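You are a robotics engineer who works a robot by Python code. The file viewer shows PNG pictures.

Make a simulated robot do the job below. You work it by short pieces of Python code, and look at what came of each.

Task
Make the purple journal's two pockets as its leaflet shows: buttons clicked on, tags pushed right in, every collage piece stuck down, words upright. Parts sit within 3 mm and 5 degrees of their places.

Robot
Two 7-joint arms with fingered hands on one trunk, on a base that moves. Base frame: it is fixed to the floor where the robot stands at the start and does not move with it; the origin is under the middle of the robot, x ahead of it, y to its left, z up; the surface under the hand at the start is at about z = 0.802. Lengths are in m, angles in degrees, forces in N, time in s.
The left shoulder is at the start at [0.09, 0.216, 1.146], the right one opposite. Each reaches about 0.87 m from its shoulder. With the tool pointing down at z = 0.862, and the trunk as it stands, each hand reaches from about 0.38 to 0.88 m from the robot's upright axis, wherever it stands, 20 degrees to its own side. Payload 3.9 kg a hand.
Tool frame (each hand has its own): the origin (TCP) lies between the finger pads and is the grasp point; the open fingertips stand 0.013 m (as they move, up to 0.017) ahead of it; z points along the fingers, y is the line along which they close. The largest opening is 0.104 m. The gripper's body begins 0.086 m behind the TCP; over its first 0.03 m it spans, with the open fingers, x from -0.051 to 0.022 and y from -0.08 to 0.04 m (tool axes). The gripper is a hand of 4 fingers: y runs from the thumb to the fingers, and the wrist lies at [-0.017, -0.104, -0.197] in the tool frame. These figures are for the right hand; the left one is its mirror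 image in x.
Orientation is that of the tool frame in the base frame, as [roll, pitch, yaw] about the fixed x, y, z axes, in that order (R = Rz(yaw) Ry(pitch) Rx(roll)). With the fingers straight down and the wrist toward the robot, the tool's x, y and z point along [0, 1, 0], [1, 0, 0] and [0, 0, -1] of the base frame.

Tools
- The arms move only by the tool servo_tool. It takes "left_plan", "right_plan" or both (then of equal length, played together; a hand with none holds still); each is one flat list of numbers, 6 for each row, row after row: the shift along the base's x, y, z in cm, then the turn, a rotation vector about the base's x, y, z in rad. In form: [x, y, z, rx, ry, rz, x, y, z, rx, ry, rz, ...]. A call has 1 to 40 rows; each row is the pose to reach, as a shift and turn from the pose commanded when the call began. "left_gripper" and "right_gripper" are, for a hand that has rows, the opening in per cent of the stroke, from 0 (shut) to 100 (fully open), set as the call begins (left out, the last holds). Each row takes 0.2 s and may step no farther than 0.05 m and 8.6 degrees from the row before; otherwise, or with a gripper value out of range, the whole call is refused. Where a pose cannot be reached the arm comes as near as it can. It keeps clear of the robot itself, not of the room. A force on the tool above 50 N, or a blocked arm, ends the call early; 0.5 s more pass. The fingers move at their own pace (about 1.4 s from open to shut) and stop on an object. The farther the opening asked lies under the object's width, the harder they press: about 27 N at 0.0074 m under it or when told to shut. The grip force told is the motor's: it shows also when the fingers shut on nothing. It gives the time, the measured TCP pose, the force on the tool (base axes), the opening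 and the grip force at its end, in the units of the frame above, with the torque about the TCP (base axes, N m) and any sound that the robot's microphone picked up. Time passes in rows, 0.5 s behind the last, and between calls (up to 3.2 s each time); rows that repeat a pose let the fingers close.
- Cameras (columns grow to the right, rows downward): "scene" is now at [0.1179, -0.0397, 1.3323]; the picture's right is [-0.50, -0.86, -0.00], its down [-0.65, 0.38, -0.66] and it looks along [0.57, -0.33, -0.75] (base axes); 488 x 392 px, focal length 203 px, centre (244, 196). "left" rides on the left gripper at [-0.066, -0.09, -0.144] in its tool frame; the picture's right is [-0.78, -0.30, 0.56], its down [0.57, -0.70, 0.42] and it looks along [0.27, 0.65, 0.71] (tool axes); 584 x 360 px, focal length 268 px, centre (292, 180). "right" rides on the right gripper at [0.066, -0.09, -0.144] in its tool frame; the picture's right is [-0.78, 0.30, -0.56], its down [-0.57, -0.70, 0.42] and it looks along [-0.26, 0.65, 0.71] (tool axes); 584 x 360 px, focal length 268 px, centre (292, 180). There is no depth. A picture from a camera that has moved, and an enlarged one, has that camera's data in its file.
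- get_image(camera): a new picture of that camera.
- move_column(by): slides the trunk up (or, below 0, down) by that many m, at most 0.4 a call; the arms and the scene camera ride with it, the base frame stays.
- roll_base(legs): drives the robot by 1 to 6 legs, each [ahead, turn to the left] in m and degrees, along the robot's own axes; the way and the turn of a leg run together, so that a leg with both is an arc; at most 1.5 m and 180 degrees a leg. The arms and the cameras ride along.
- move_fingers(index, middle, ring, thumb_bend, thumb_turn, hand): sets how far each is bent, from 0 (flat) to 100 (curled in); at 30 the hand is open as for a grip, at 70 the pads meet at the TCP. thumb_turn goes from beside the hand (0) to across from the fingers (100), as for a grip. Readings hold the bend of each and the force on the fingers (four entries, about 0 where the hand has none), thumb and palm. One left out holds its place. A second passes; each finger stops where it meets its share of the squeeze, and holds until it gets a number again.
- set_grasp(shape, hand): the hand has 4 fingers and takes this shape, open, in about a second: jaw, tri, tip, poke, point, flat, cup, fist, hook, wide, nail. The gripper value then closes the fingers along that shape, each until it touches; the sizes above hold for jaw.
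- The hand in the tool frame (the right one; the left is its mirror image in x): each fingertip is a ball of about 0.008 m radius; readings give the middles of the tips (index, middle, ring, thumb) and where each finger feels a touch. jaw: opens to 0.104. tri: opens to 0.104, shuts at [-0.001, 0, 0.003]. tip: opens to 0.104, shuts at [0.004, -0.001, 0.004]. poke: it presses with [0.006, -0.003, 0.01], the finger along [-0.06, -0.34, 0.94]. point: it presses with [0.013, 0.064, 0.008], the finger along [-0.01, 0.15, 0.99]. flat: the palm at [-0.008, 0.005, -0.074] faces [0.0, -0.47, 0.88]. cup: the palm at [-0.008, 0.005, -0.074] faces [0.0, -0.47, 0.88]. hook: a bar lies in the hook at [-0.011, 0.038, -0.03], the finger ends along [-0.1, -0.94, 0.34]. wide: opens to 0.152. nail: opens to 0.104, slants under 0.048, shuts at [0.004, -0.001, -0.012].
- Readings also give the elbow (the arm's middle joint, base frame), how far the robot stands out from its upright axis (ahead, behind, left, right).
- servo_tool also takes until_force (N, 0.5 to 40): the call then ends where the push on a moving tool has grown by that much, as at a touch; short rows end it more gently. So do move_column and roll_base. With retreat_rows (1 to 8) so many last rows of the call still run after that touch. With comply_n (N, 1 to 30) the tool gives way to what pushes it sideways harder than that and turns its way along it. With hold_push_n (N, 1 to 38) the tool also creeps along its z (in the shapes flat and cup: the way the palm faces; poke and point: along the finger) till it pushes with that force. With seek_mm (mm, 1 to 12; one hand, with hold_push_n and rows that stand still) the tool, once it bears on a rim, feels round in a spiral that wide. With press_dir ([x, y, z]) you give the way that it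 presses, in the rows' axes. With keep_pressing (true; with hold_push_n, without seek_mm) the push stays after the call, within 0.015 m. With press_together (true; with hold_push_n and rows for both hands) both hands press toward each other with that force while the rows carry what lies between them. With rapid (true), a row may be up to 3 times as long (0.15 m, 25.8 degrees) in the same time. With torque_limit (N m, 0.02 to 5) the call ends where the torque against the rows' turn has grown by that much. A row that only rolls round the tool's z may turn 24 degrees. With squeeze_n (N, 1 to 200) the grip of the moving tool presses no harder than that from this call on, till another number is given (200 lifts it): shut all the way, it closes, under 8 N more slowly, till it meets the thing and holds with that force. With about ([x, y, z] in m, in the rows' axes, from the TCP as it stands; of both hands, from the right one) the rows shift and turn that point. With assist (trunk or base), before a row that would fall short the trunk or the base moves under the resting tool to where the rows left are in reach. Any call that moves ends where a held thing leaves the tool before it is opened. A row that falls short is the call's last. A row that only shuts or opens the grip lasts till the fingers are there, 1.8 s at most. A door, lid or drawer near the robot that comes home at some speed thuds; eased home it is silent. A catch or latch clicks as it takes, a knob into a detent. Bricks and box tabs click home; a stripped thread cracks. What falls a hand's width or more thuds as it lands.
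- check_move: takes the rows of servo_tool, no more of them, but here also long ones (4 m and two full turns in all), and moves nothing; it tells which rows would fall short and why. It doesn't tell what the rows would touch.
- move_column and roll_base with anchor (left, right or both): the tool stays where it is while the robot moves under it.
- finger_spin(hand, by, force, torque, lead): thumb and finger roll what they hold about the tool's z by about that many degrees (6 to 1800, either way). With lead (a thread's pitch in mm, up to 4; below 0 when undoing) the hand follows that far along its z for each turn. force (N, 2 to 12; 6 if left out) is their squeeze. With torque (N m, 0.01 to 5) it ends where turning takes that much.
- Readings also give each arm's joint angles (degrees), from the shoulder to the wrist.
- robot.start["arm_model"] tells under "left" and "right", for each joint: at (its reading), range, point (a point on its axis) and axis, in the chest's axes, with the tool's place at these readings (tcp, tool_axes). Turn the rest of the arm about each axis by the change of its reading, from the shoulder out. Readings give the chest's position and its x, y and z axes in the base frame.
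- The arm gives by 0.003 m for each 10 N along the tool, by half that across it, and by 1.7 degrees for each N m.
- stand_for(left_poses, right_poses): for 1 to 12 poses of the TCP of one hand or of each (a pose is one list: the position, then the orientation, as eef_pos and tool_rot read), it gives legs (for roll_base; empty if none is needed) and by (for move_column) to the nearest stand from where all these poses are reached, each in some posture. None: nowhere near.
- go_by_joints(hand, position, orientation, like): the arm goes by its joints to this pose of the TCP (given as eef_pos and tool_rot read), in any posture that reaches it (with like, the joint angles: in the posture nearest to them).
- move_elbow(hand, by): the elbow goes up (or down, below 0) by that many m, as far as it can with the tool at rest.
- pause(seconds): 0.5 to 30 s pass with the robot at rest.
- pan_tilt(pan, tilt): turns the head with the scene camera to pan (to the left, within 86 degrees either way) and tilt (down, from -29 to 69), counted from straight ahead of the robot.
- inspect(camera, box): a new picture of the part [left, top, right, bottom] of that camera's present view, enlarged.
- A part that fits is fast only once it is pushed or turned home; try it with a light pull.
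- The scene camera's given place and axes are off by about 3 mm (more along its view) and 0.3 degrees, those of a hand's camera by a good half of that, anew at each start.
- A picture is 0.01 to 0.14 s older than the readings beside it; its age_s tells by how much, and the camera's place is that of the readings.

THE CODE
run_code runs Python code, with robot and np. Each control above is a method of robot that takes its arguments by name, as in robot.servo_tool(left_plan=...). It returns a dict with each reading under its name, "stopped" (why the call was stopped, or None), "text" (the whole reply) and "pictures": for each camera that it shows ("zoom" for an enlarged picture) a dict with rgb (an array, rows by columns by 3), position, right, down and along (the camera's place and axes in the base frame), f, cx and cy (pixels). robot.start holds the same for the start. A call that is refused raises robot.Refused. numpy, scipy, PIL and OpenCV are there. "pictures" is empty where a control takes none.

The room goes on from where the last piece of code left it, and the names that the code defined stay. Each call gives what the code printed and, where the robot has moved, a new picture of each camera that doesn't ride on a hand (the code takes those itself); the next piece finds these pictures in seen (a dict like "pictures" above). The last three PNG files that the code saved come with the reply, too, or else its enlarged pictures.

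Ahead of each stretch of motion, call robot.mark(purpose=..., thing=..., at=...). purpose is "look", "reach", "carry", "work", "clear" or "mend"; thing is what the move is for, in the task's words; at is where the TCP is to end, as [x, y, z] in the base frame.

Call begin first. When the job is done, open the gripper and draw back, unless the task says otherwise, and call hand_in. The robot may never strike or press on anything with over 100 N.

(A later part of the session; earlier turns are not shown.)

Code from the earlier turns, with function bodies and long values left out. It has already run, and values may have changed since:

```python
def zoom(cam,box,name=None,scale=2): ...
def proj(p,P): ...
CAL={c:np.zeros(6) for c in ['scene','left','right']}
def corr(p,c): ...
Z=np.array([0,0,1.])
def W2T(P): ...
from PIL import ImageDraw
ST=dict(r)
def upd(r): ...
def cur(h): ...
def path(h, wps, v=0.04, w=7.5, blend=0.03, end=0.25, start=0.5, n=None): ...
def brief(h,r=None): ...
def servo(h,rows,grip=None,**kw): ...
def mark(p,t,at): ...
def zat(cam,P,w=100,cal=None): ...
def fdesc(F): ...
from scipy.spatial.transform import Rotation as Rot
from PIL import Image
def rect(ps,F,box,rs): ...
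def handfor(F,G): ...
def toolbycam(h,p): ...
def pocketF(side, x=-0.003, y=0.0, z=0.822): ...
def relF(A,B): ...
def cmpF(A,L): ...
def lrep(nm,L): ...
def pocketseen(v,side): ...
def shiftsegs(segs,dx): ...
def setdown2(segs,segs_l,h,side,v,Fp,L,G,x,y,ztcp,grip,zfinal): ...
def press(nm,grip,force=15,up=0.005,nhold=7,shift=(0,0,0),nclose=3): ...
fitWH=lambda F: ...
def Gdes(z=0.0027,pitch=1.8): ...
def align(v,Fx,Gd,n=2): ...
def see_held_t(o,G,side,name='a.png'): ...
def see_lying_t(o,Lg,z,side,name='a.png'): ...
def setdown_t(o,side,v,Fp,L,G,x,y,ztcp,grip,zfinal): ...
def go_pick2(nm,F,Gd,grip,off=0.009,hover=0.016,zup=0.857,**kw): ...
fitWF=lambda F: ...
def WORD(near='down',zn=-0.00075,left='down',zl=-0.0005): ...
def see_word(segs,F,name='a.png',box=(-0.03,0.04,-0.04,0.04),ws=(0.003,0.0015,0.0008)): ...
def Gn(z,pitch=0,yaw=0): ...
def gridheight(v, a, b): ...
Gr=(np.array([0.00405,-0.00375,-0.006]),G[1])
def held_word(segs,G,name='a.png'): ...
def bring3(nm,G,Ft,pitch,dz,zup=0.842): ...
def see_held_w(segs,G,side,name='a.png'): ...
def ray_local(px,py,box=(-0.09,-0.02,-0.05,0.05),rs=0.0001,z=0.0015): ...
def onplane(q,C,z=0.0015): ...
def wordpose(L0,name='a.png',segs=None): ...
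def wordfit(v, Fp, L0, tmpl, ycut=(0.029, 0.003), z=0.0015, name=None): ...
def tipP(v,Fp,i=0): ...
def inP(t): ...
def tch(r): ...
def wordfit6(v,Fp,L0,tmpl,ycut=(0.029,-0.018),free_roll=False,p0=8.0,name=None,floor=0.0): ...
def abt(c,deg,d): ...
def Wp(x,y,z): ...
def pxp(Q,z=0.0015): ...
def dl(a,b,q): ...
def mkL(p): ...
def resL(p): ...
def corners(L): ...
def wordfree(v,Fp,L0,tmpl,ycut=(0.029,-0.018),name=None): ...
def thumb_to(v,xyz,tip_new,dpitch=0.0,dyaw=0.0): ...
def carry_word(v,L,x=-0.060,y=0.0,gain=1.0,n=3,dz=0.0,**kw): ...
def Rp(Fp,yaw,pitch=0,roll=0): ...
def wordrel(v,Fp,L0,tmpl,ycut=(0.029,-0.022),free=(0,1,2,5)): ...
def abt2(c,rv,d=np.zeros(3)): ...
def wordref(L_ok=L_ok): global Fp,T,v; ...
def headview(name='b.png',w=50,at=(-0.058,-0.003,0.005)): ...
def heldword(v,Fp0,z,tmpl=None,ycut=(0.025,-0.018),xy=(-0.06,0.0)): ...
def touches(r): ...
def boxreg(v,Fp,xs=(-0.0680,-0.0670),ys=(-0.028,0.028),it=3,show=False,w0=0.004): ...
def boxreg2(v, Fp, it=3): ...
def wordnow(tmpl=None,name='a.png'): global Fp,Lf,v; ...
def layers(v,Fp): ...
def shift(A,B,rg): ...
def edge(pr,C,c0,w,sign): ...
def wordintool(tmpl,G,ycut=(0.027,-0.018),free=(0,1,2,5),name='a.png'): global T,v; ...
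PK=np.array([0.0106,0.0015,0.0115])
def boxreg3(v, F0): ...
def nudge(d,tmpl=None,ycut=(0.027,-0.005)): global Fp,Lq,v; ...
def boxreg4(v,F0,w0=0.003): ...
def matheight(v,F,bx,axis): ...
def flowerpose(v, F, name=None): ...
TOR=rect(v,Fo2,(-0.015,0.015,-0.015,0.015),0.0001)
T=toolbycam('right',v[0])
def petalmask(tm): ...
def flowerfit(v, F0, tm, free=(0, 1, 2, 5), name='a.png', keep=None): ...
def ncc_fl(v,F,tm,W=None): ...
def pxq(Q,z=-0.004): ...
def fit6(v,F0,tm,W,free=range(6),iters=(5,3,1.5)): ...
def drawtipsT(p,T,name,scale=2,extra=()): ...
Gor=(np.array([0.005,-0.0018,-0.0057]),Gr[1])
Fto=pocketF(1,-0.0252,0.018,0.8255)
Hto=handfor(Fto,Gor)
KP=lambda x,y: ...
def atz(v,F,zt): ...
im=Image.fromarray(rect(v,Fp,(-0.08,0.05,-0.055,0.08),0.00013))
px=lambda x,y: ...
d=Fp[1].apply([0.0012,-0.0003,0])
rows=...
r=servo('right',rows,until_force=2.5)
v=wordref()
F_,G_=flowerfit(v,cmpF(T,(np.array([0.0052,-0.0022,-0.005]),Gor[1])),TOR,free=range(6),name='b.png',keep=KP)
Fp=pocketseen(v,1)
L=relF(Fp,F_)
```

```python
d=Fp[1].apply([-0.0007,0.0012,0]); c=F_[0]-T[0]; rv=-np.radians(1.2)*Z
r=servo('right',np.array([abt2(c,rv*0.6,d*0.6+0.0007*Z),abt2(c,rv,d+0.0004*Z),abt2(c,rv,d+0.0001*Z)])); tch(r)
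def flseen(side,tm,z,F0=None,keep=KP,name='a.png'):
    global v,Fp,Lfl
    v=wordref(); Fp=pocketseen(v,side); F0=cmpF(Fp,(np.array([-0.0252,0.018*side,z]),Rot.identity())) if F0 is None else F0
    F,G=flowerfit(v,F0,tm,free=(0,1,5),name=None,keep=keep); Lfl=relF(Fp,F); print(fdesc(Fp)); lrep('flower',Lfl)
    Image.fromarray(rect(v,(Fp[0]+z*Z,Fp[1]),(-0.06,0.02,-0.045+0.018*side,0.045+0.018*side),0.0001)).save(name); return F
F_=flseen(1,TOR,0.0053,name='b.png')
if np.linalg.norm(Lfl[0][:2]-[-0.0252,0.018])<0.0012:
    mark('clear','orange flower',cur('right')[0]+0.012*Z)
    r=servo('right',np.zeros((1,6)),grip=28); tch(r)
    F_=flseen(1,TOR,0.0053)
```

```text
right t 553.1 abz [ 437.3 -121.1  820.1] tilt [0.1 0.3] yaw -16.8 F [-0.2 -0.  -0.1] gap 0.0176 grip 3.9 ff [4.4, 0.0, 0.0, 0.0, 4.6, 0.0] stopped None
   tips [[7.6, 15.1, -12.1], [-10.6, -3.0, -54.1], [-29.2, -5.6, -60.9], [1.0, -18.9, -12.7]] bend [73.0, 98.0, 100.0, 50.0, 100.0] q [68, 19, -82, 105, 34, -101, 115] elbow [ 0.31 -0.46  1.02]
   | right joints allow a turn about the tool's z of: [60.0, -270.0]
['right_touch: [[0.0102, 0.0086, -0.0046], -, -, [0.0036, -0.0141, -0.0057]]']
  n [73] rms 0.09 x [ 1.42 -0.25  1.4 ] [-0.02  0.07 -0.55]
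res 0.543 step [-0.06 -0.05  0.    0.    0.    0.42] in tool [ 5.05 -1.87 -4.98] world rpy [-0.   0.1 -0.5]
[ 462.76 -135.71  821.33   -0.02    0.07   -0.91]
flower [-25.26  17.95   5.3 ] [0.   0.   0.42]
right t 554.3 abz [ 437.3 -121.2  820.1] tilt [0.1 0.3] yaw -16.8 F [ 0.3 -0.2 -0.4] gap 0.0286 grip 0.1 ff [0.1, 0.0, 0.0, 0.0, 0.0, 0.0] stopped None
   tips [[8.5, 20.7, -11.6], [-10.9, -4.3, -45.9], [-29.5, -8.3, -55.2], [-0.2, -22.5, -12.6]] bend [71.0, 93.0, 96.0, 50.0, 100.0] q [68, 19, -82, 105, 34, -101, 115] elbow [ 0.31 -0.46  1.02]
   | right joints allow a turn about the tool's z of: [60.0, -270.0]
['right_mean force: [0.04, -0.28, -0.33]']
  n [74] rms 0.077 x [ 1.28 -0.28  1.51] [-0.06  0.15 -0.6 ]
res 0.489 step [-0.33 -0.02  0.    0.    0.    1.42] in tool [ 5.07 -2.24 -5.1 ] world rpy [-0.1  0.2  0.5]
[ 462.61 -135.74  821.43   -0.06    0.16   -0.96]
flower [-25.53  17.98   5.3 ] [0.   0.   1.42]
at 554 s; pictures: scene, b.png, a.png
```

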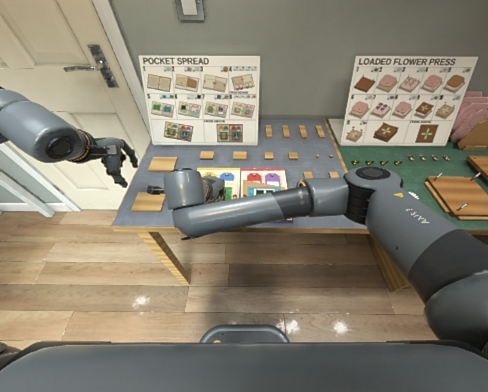

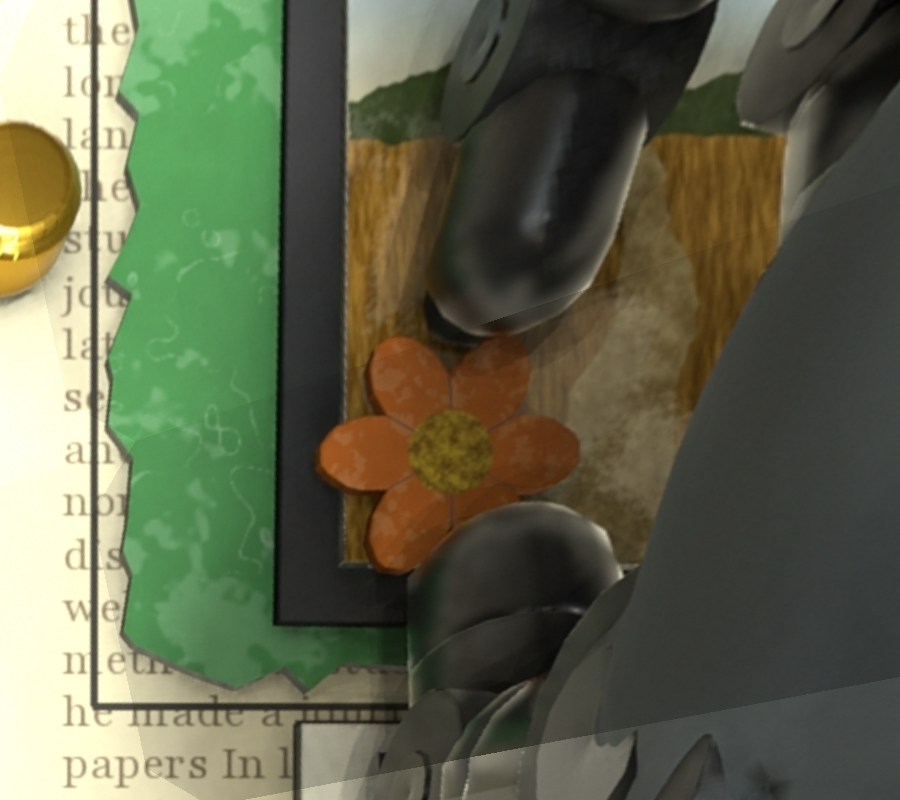

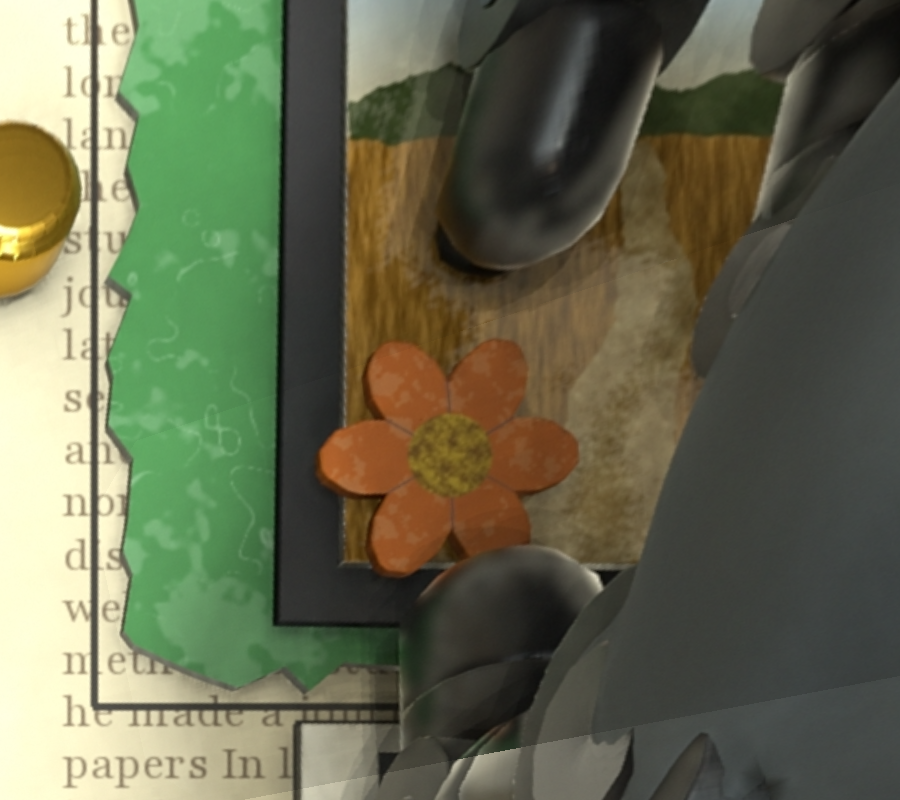

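```python
Ffl=F_.copy() if hasattr(F_,'copy') else F_
Pp=Ffl[0]-T[1].apply(PK); d=Pp+0.018*Z-T[0]; print(np.round(W2T(d)*1000,1))
mark('work','orange flower',Pp)
P,R=cur('right')
r=servo('right',path('right',[(P+0.012*Z,None),(P+d,None)],v=0.025,blend=0.008,start=0.3,end=0.3))
r=upd(robot.set_grasp(shape='poke',hand='right')); brief('right',r)
F_=flseen(1,TOR,0.0053,keep=None); print('nail',np.round(inP(PK)*1000,1))
p=zat('right',T[0]+T[1].apply([0.005,0,0.015]),w=150); drawtipsT(p,T,'b.png')
```

```text
[-5.1 -4.3 34.6]
right t 555.3 abz [ 432.5 -125.9  855.6] tilt [-0.1  0.4] yaw -16.8 F [ 0.5 -1.3  0.5] gap 0.0286 grip 0.0 ff [0.0, 0.0, 0.0, 0.0, 0.0, 0.0] stopped None
   tips [[8.5, 20.7, -11.6], [-10.9, -4.3, -45.9], [-30.2, -7.1, -54.0], [-0.2, -22.5, -12.6]] bend [71.0, 93.0, 95.0, 50.0, 100.0] q [69, 20, -78, 109, 36, -105, 114] elbow [ 0.32 -0.46  1.03]
   | right joints allow a turn about the tool's z of: [60.0, -260.0]
right t 556.9 abz [ 431.6 -124.8  854.6] tilt [0.1 0.3] yaw -16.8 F [0.3 0.7 0.4] gap 0.0 grip 0.1 ff [0.0, 0.0, 0.1, 0.0, 0.0, 0.1] stopped None
   tips [[6.1, -4.1, 2.5], [-11.0, -3.1, -43.6], [-29.7, -6.3, -49.1], [17.4, 1.1, -34.7]] bend [73.0, 92.0, 92.0, 100.0, 86.0] q [69, 20, -78, 109, 36, -106, 114] elbow [ 0.32 -0.46  1.03]
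  n [105] rms 0.077 x [-1.26  0.64  0.39] [-0.18  0.1  -0.77]
res 0.925 step [-0.43  0.06  0.    0.    0.    1.36] in tool [10.6   1.19 29.95] world rpy [-0.2  0.1  0.2]
[ 460.08 -134.81  820.32   -0.18    0.1    -1.13]
flower [-25.63  18.06   5.3 ] [0.   0.   1.36]
nail [-25.4  17.8  23.8]
at 557 s; pictures: scene, a.png, b.png
```

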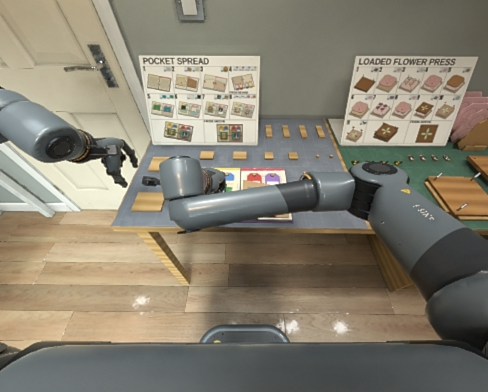

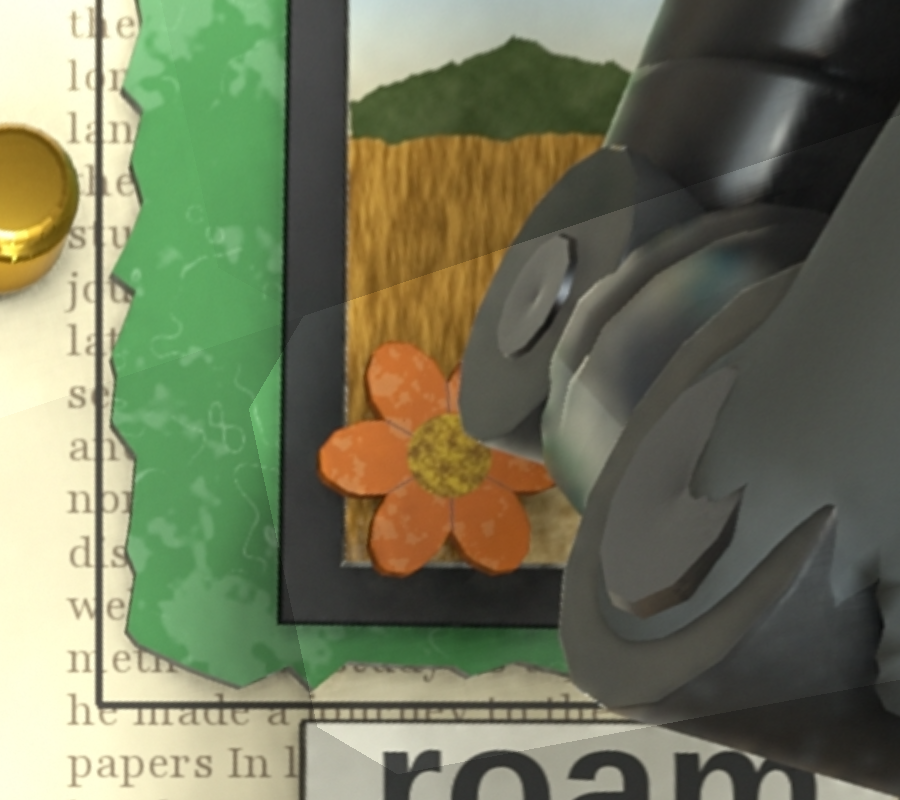

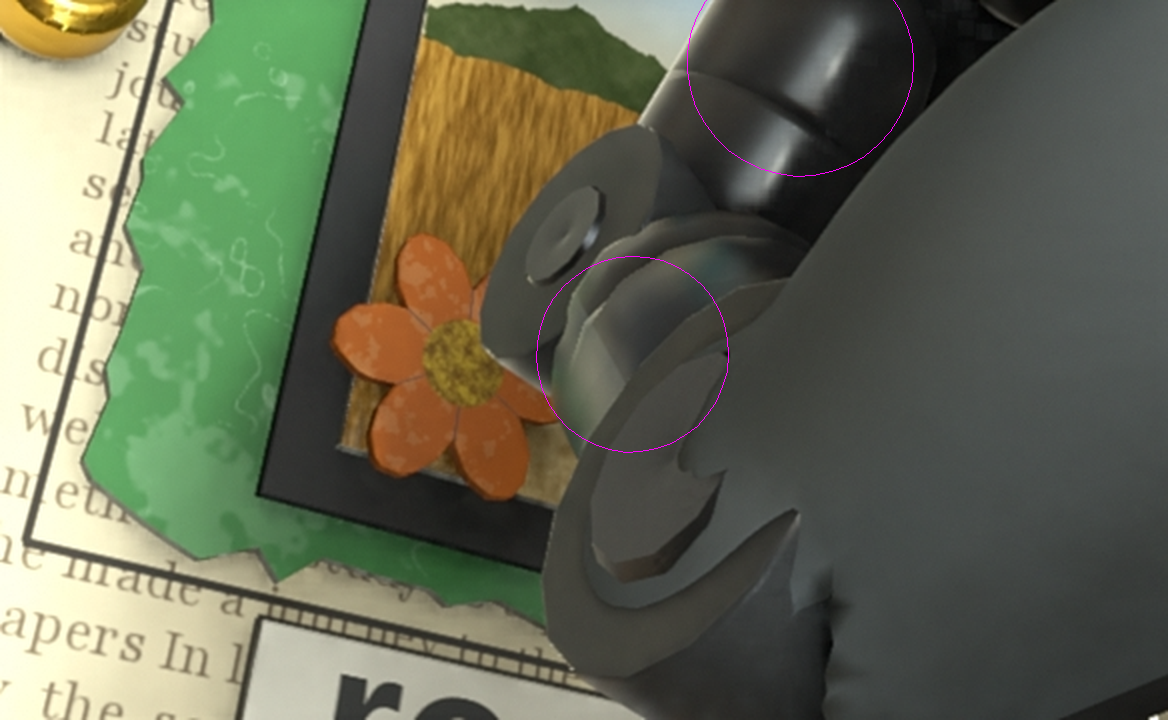

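```python
sh=T[1].apply([0.0012,0.0014,0]); sh[2]=0
r=servo('right',np.array([np.r_[sh*100*min(1,k*1.5)-1.65*k*Z,0,0,0] for k in (0.35,0.75,1.0)]),squeeze_n=200)
r=servo('right',np.zeros((11,6)),hold_push_n=18,press_dir=[0,0,-1]); tch(r)
v=wordref(); Fp=pocketseen(v,1); touches(r); print('nail',np.round(inP(PK)*1000,1))
Image.fromarray(rect(v,(Fp[0]+0.0053*Z,Fp[1]),(-0.06,0.02,-0.027,0.063),0.0001)).save('a.png')
```

```text
right t 557.9 abz [ 433.8 -124.3  838. ] tilt [0.1 0.3] yaw -16.8 F [ 0.3 -0.4 -0.5] gap 0.0 grip 0.1 ff [0.0, 0.0, 0.0, 0.0, 0.0, 0.1] stopped None
   tips [[7.0, 0.6, 3.2], [-10.3, -4.0, -46.8], [-29.6, -6.6, -54.3], [5.6, -2.6, -39.5]] bend [71.0, 93.0, 95.0, 100.0, 100.0] q [68, 19, -80, 107, 34, -104, 114] elbow [ 0.31 -0.46  1.03]
   | right joints allow a turn about the tool's z of: [60.0, -270.0]
right t 560.6 abz [ 434.8 -125.   835.6] tilt [-0.7  1. ] yaw -16.9 F [ 2.3 -2.4 18.5] gap 0.0 grip 0.0 ff [18.4, 0.0, 0.0, 0.1, 0.0, 0.0] stopped None
   tips [[6.9, -1.4, 2.7], [-10.3, -4.0, -46.8], [-29.6, -6.6, -54.3], [5.6, -2.6, -39.5]] bend [72.0, 93.0, 95.0, 100.0, 100.0] q [67, 20, -80, 107, 33, -103, 114] elbow [ 0.31 -0.47  1.03]
   | right joints allow a turn about the tool's z of: [60.0, -270.0]
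['right_mean force: [1.2, -1.96, 15.95]', 'right_touch: [[0.009, 0.0006, 0.0121], -, -, -]']
  n [104] rms 0.081 x [ 0.79 -0.31  0.58] [-0.19  0.05 -0.79]
touch [-23.6  17.2   4.1]
nail [-22.3  18.5   4.8]
at 561 s; pictures: scene, a.png
```

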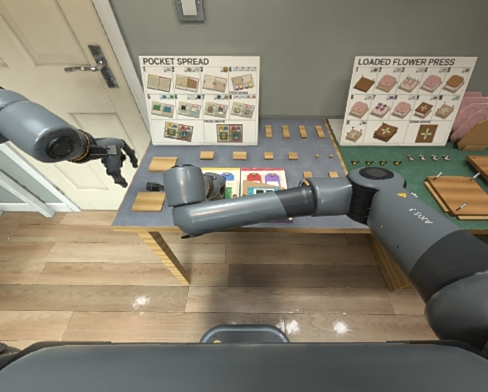

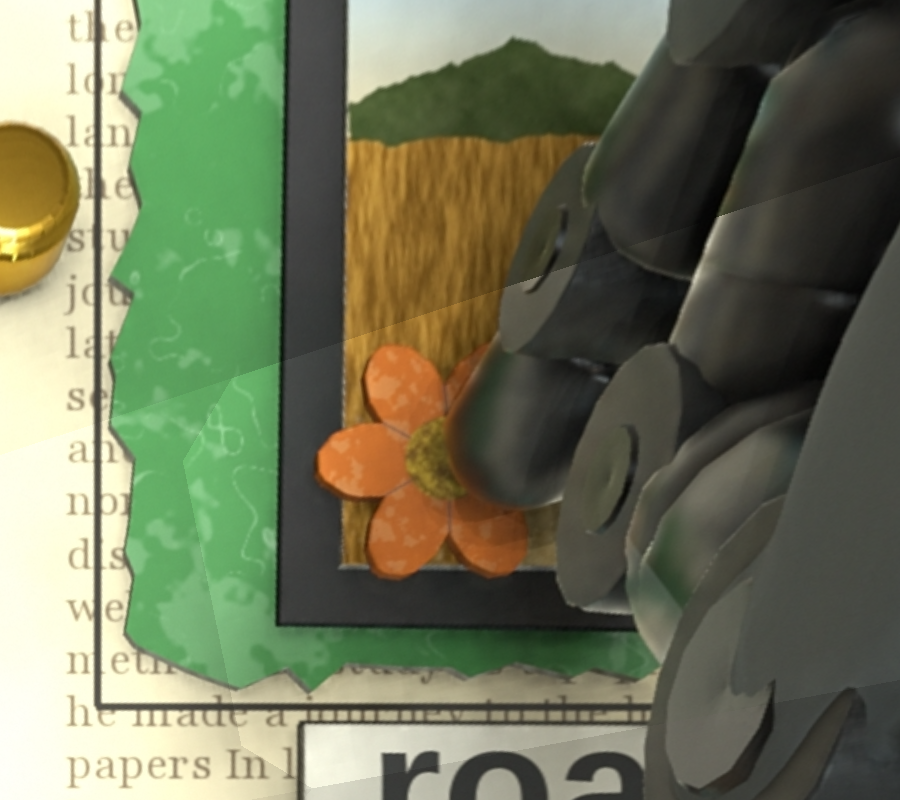

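```python
Ffl=cmpF(Fp,Lfl)
mark('work','orange flower',Ffl[0]-T[1].apply([0.005,0.001,-0.0052]))
r=servo('right',np.array([[0,0,z,0,0,0] for z in (0.8,1.7,2.4)]))
r=upd(robot.set_grasp(shape='nail',hand='right')); brief('right',r)
F_=flseen(1,TOR,0.0053,keep=None,name='b.png')
nax=np.array([0.25,0.968,0])   # the pinch's line in the tool frame
Gt=np.array([0.005,-0.0018,-0.0052])+nax*0.002
d=F_[0]-T[1].apply(Gt)-T[0]; print(np.round(W2T(d)*1000,1))
rows=np.array([np.r_[d[:2]*100*min(1,k*1.5),(d[2]+0.004)*100*k,0,0,0] for k in (0.08,0.25,0.45,0.65,0.85,1.0)])
r=servo('right',rows,grip=28)
F_=flseen(1,TOR,0.0053)
```

```text
right t 561.7 abz [ 432.7 -124.1  848.7] tilt [0.1 0.3] yaw -16.9 F [ 0.2 -0.8 -0.2] gap 0.0 grip 0.1 ff [0.0, 0.0, 0.1, 0.0, 0.1, 0.0] stopped None
   tips [[6.0, -0.5, 3.5], [-10.3, -4.0, -46.8], [-29.6, -6.6, -54.3], [5.6, -2.6, -39.5]] bend [72.0, 93.0, 95.0, 100.0, 100.0] q [68, 19, -78, 108, 35, -105, 113] elbow [ 0.32 -0.46  1.03]
   | right joints allow a turn about the tool's z of: [60.0, -260.0]
right t 562.6 abz [ 432.7 -124.3  848.7] tilt [0.1 0.3] yaw -16.9 F [-0.4 -0.5  0.9] gap 0.0923 grip 0.1 ff [0.0, 0.1, 0.1, 0.1, 0.1, 0.0] stopped None
   tips [[12.4, 57.6, 4.2], [-10.3, -4.0, -46.8], [-29.6, -6.6, -54.3], [-0.8, -56.6, 1.6]] bend [32.0, 93.0, 95.0, 36.0, 98.0] q [68, 19, -78, 108, 35, -105, 113] elbow [ 0.32 -0.46  1.03]
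  n [98] rms 0.095 x [ 0.79 -0.27  0.47] [-0.16  0.09 -0.76]
res 0.388 step [-0.3   0.03  0.    0.    0.    1.52] in tool [ 9.17 -0.01 24.38] world rpy [-0.2  0.1  0.4]
[ 462.12 -135.74  820.39   -0.15    0.09   -1.11]
flower [-25.5   18.03   5.3 ] [0.   0.   1.52]
[  0.9   3.7 -29.6]
right t 570.8 abz [ 435.9 -121.2  825.9] tilt [0.1 0.3] yaw -16.9 F [0.2 0.  0. ] gap 0.0288 grip 0.1 ff [0.0, 0.0, 0.0, 0.0, 0.0, 0.0] stopped None
   tips [[8.2, 19.2, -13.0], [-10.6, -3.1, -45.6], [-30.0, -7.0, -55.1], [0.5, -21.9, -14.1]] bend [72.0, 93.0, 95.0, 50.0, 100.0] q [67, 18, -81, 105, 33, -103, 114] elbow [ 0.31 -0.46  1.02]
   | right joints allow a turn about the tool's z of: [60.0, -270.0]
  n [75] rms 0.095 x [ 0.05 -0.05  1.04] [-0.16 -0.06 -0.79]
res 0.405 step [-0.34 -0.04  0.    0.    0.    1.48] in tool [ 5.79  0.09 -0.22] world rpy [-0.2 -0.1  0.3]
[ 461.39 -135.5   820.97   -0.16   -0.06   -1.14]
flower [-25.54  17.96   5.3 ] [0.   0.   1.48]
at 571 s; pictures: scene, b.png, a.png
```

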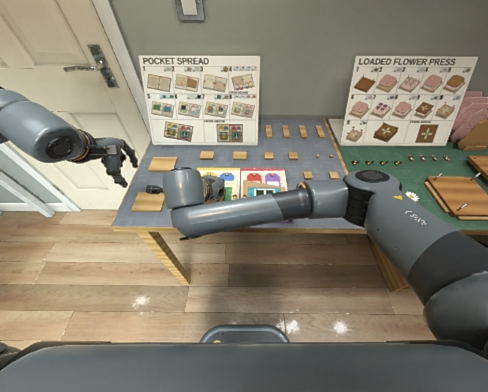

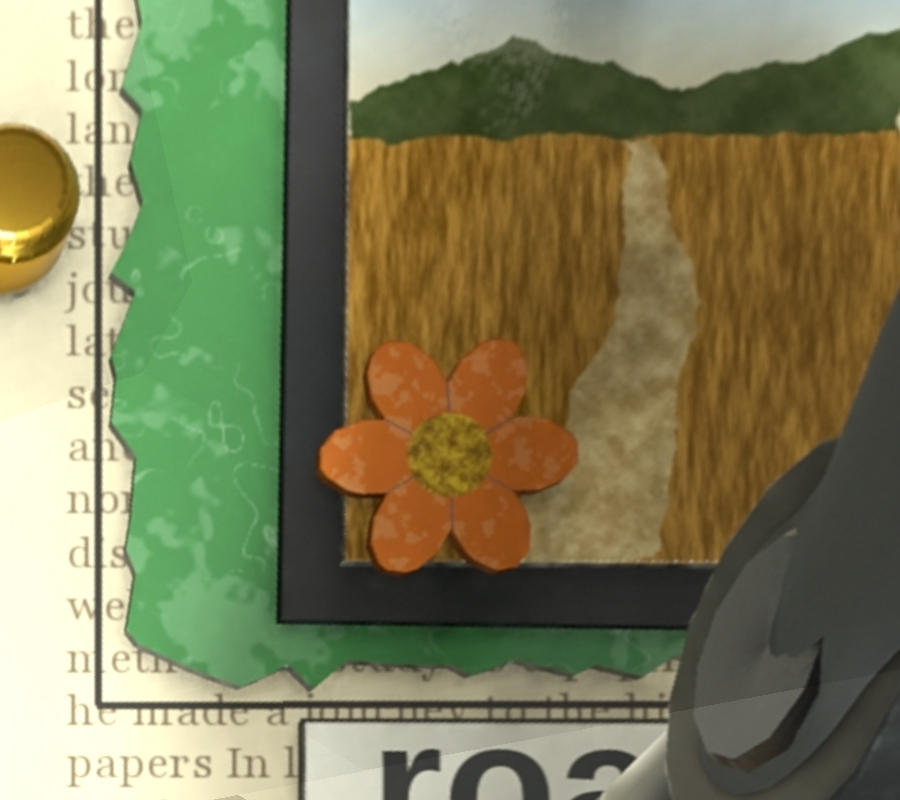

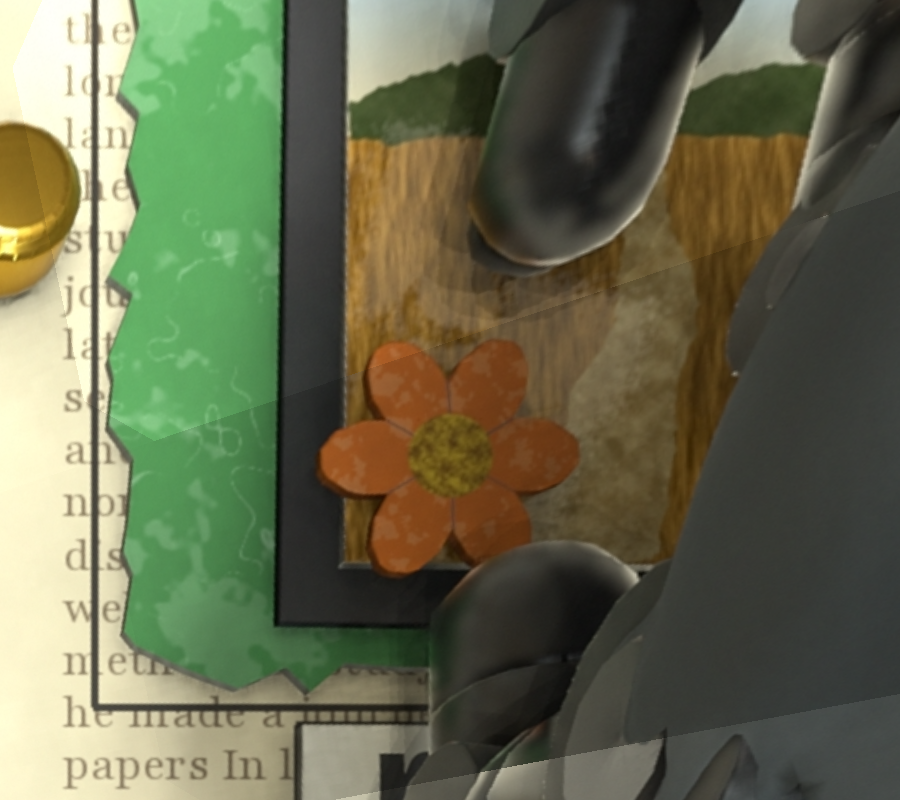

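```python
r=servo('right',np.array([[0,0,-z/10,0,0,0] for z in (2.2,3.8,4.8,5.5,6.2,6.9)]),until_force=2.2); tch(r)
F_=flseen(1,TOR,0.0053); touches(r)
```

```text
right t 572.9 abz [ 434.  -120.4  818.9] tilt [-0.1  0.3] yaw -16.8 F [-0.7 -0.4  2.8] gap 0.0287 grip 0.0 ff [1.9, 0.0, 0.1, 0.0, 0.1, 0.0] stopped stopped in row 6 (right hand): the force on the tool changed by as much as was asked; the commanded pose now lies on the row's line, as far along as the tool got
   tips [[9.0, 20.8, -12.2], [-10.6, -3.1, -45.6], [-30.2, -6.8, -54.0], [0.5, -23.2, -12.8]] bend [71.0, 93.0, 95.0, 50.0, 100.0] q [66, 18, -81, 105, 32, -102, 114] elbow [ 0.31 -0.46  1.02]
   | right joints allow a turn about the tool's z of: [60.0, -270.0]
   | stopped in row 6 (right hand): the force on the tool changed by as much as was asked; the commanded pose now lies on the row's line, as far along as the tool got
['right_touch: [[0.0106, 0.0168, -0.004], -, -, -]']
  n [70] rms 0.09 x [ 1.   -0.13  0.27] [-0.19 -0.08 -0.67]
res 0.427 step [-0.34  0.03  0.    0.    0.    1.45] in tool [ 5.43  0.41 -5.48] world rpy [-0.2 -0.1  0.4]
[ 462.33 -135.59  820.2    -0.19   -0.08   -1.03]
flower [-25.54  18.03   5.3 ] [0.   0.   1.45]
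touch [-8.4 18.6  3.8]
at 573 s; pictures: scene, a.png
```

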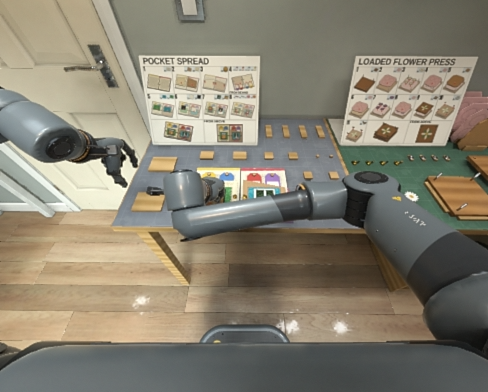

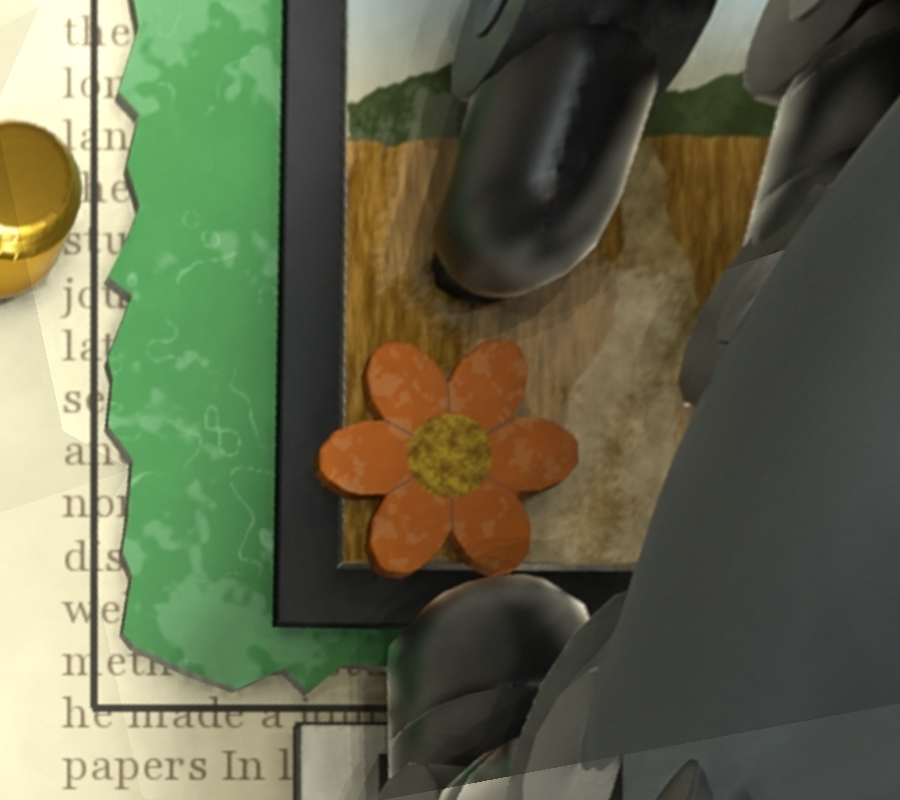

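```python
d=Fp[1].apply([-0.0059,0,0])
r=servo('right',np.array([np.r_[d[:2]*100*k,0.05,0,0,0] for k in (0.4,0.75,1,1,1)])); tch(r)
F_=flseen(1,TOR,0.0053); touches(r)
```

```text
right t 574.0 abz [ 428.5 -121.1  819.9] tilt [-0.2  0.3] yaw -16.8 F [ 0.4 -0.2  3.7] gap 0.0291 grip 0.1 ff [2.4, 0.0, 0.0, 0.0, 0.0, 0.0] stopped None
   tips [[9.2, 22.3, -11.3], [-10.6, -3.1, -45.6], [-30.2, -6.8, -54.0], [0.5, -23.2, -12.8]] bend [70.0, 93.0, 95.0, 50.0, 100.0] q [66, 18, -81, 106, 32, -103, 115] elbow [ 0.31 -0.46  1.01]
   | right joints allow a turn about the tool's z of: [60.0, -270.0]
['right_mean force: [1.11, -0.04, 2.62]', 'right_touch: [[0.0133, 0.0176, -0.004], -, -, -]']
  n [77] rms 0.088 x [0.72 1.05 1.68] [-0.13  0.04 -0.76]
res 0.627 step [-0.47  0.04  0.    0.    0.    1.35] in tool [ 7.7   5.15 -5.1 ] world rpy [-0.1  0.   0.2]
[ 462.06 -134.41  821.61   -0.13    0.04   -1.12]
flower [-25.67  18.04   5.3 ] [0.   0.   1.35]
touch [-12.2  20.1   4.3]
at 574 s; pictures: scene, a.png
```

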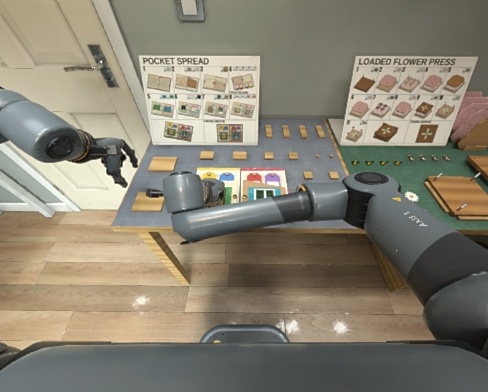

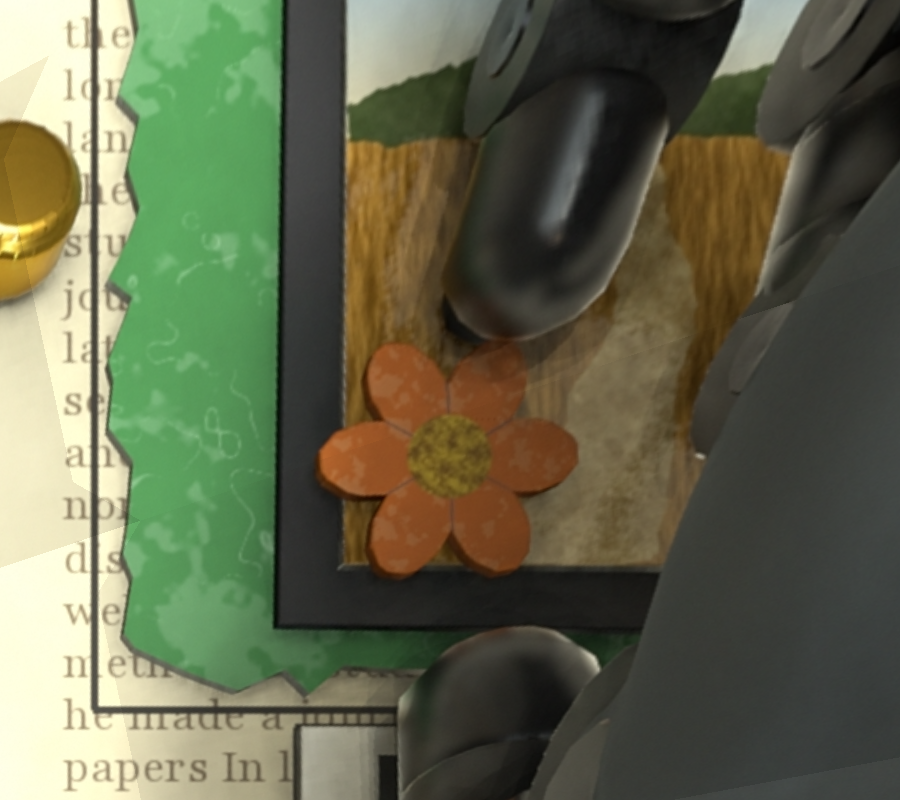

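```python
d=Fp[1].apply([-0.0017,0,0])
r=servo('right',np.array([np.r_[d[:2]*100*k,0.04,0,0,0] for k in (0.7,1,1,1)])); tch(r)
F_=flseen(1,TOR,0.0053); touches(r)
```

```text
right t 575.0 abz [ 428.1 -121.3  820.6] tilt [-0.   0.3] yaw -17.0 F [ 2.  -2.   1.6] gap 0.0299 grip 0.0 ff [4.3, 0.1, 0.0, 0.0, 0.0, 0.1] stopped None
   tips [[9.4, 23.7, -11.5], [-10.6, -3.1, -45.6], [-30.2, -6.8, -54.0], [0.6, -23.9, -13.4]] bend [70.0, 93.0, 95.0, 50.0, 100.0] q [66, 18, -81, 106, 32, -103, 115] elbow [ 0.31 -0.46  1.01]
   | right joints allow a turn about the tool's z of: [60.0, -270.0]
['right_mean force: [1.92, -1.63, 2.42]', 'right_touch: [[0.0132, 0.0178, -0.0039], -, -, -]']
  n [79] rms 0.079 x [-0.01 -0.13 -0.52] [-0.12 -0.03 -0.67]
res 0.588 step [-0.48  0.02  0.    0.    0.    1.7 ] in tool [ 7.68  6.37 -4.58] world rpy [-0.1 -0.   0.7]
[ 461.33 -135.58  819.41   -0.12   -0.02   -1.03]
flower [-25.68  18.02   5.3 ] [0.  0.  1.7]
touch [-13.2  20.2   4.7]
at 575 s; pictures: scene, a.png
```

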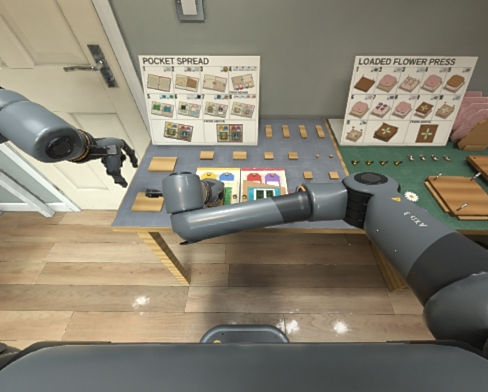

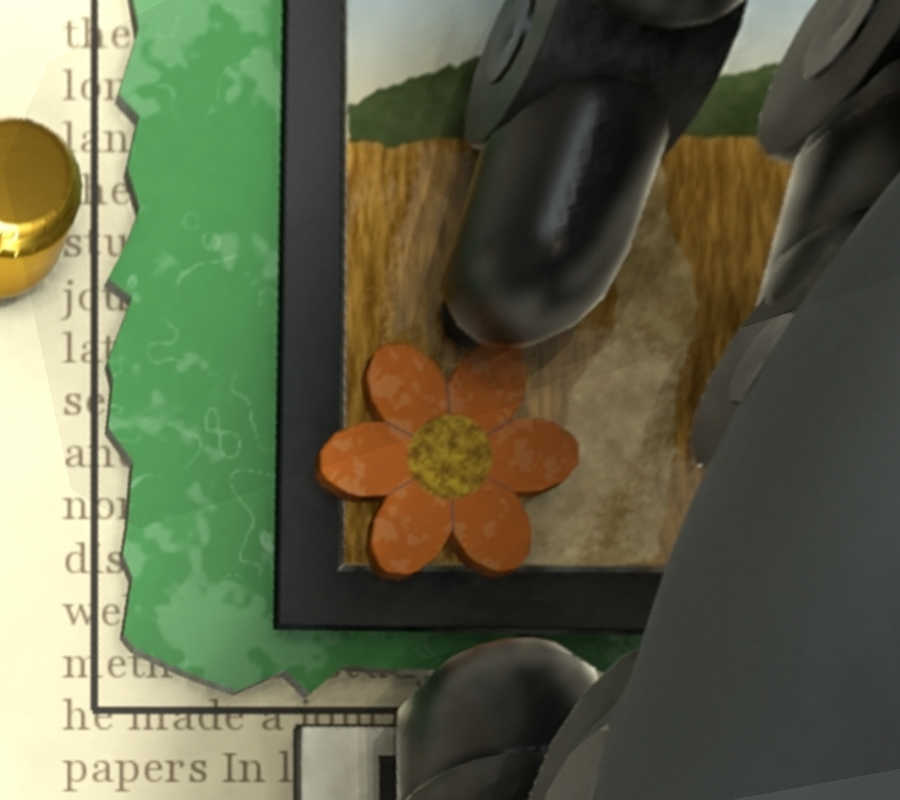

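```python
mark('clear','orange flower',cur('right')[0]+0.012*Z)
r=servo('right',np.array([[0,0,z/10,0,0,0] for z in (0.9,1.8,3.5,7,12)])); tch(r)
F_=flseen(1,TOR,0.0053); L_orange=Lfl
p=corr(zoom('right',[260,95,420,235]),CAL['right']); print(p['rgb'].shape)
im=Image.fromarray(p['rgb']).resize((p['rgb'].shape[1]*2,p['rgb'].shape[0]*2),Image.LANCZOS); im=im.point(lambda a:min(255,int(255*(a/255)**0.6))); d=ImageDraw.Draw(im)
for y in range(-10,61,10):
    d.line([tuple(q) for q in proj(p,T[0]+T[1].apply([[-0.003,y/1000,z/1000] for z in (-70,0)]))*2],fill=(0,255,255)); d.text(tuple(proj(p,T[0]+T[1].apply([-0.003,y/1000,0.002]))*2),'y%d'%y,fill=(255,255,0))
for z in range(-70,1,10):
    d.line([tuple(q) for q in proj(p,T[0]+T[1].apply([[-0.003,y/1000,z/1000] for y in (-10,60)]))*2],fill=(0,255,255)); d.text(tuple(proj(p,T[0]+T[1].apply([-0.003,0.063,z/1000]))*2),'z%d'%z,fill=(255,255,0))
im.save('b.png')
```

```text
right t 576.3 abz [ 427.  -121.4  831.1] tilt [-0.   0.2] yaw -16.7 F [-0.3  0.2  0. ] gap 0.0288 grip 0.1 ff [0.1, 0.0, 0.1, 0.0, 0.0, 0.1] stopped None
   tips [[9.2, 21.9, -12.4], [-10.6, -3.1, -45.6], [-30.2, -6.8, -54.0], [0.6, -23.3, -12.9]] bend [71.0, 93.0, 95.0, 50.0, 100.0] q [66, 18, -80, 107, 33, -104, 114] elbow [ 0.31 -0.46  1.02]
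   | right joints allow a turn about the tool's z of: [60.0, -270.0]
[]
  n [82] rms 0.085 x [0.34 0.08 0.54] [-0.23 -0.03 -0.64]
res 1.343 step [0.37 1.55 0.   0.   0.   2.6 ] in tool [8.96 7.78 5.47] world rpy [-0.2 -0.   1.6]
[ 461.67 -135.38  820.46   -0.23   -0.03   -1.  ]
flower [-24.83  19.55   5.3 ] [0.  0.  2.6]
(360, 584, 3)
at 576 s; pictures: scene, a.png, b.png
```

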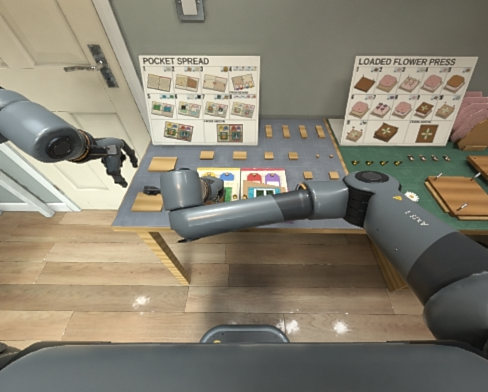

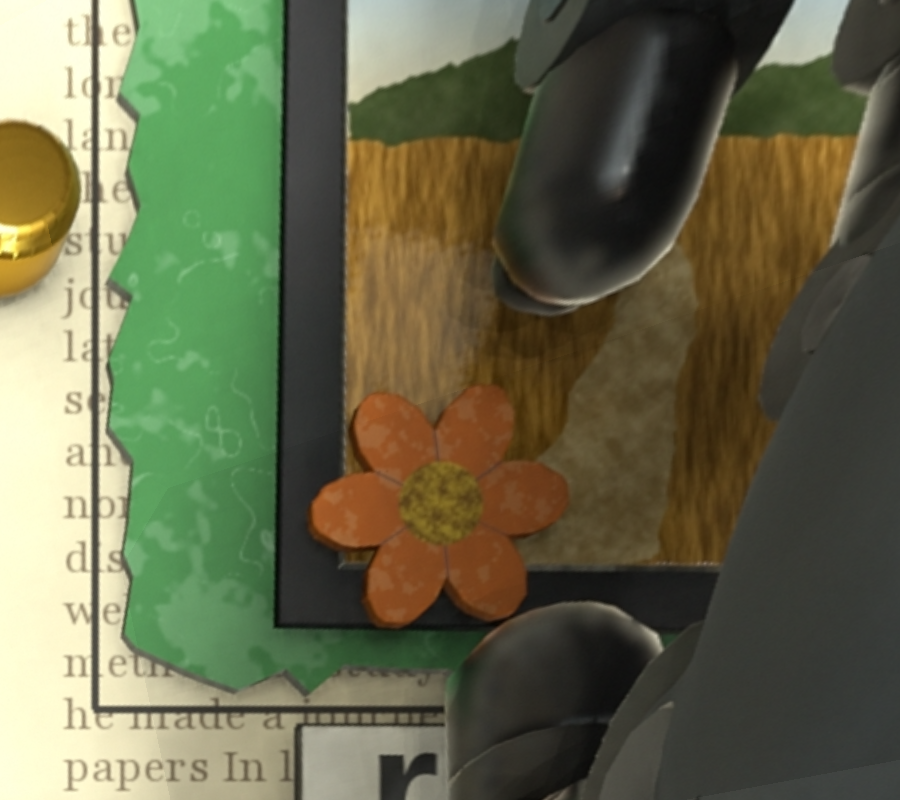

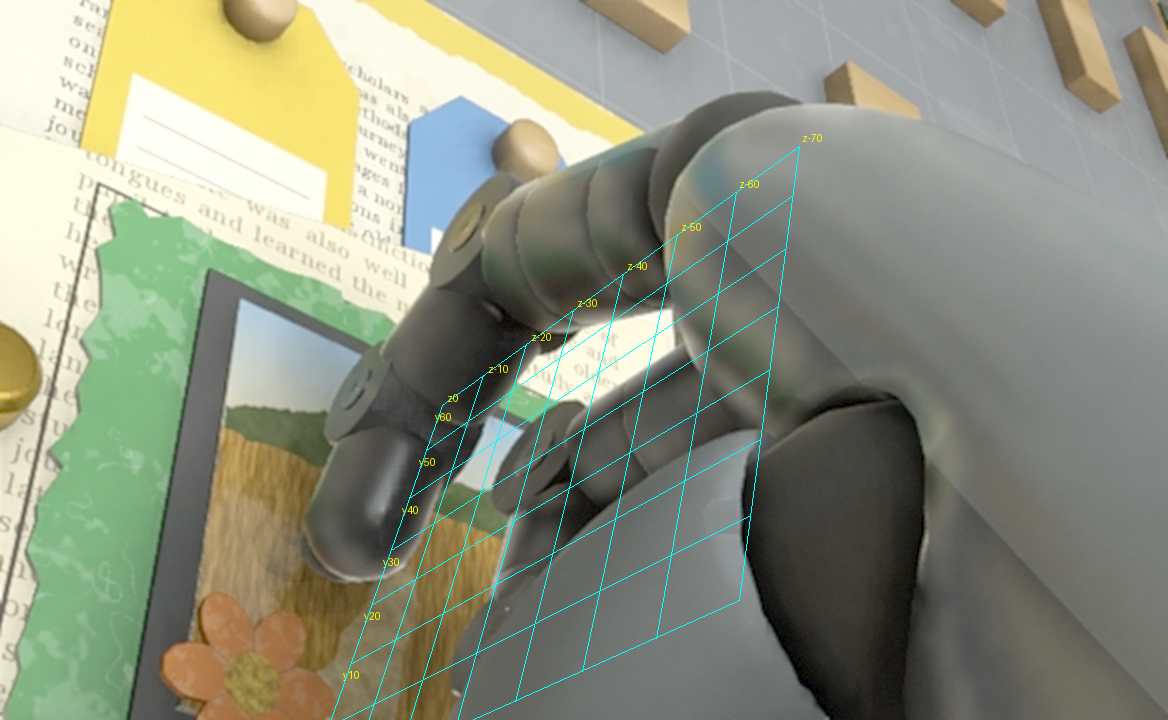

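```python
F0=cmpF(Fp,(np.array([-0.0302,0.0189,0.0053]),Rot.from_euler('z',6,degrees=True)))
F_=flseen(1,TOR,0.0053,F0=F0,keep=None)
F6,G6=flowerfit(v,F_,TOR,free=range(6),name='b.png'); lrep('free',relF(Fp,F6))
```

```text
n [78] rms 0.082 x [0.4  0.06 0.47] [-0.25 -0.09 -0.61]
res 0.370 step [-0.12 -0.02  0.    0.    0.   -1.31] in tool [6.81 2.68 5.46] world rpy [-0.2 -0.   3.7]
[ 461.74 -135.4   820.4    -0.25   -0.08   -0.97]
flower [-30.37  18.91   5.4 ] [0.02 0.05 4.66]
res 0.370 step [-0.    0.    0.01  0.14 -0.04  0.03] in tool [6.81 2.67 5.44] world rpy [-0.1 -0.   3.7]
free [-30.38  18.91   5.41] [0.15 0.01 4.69]
at 576 s; pictures: a.png, b.png
```

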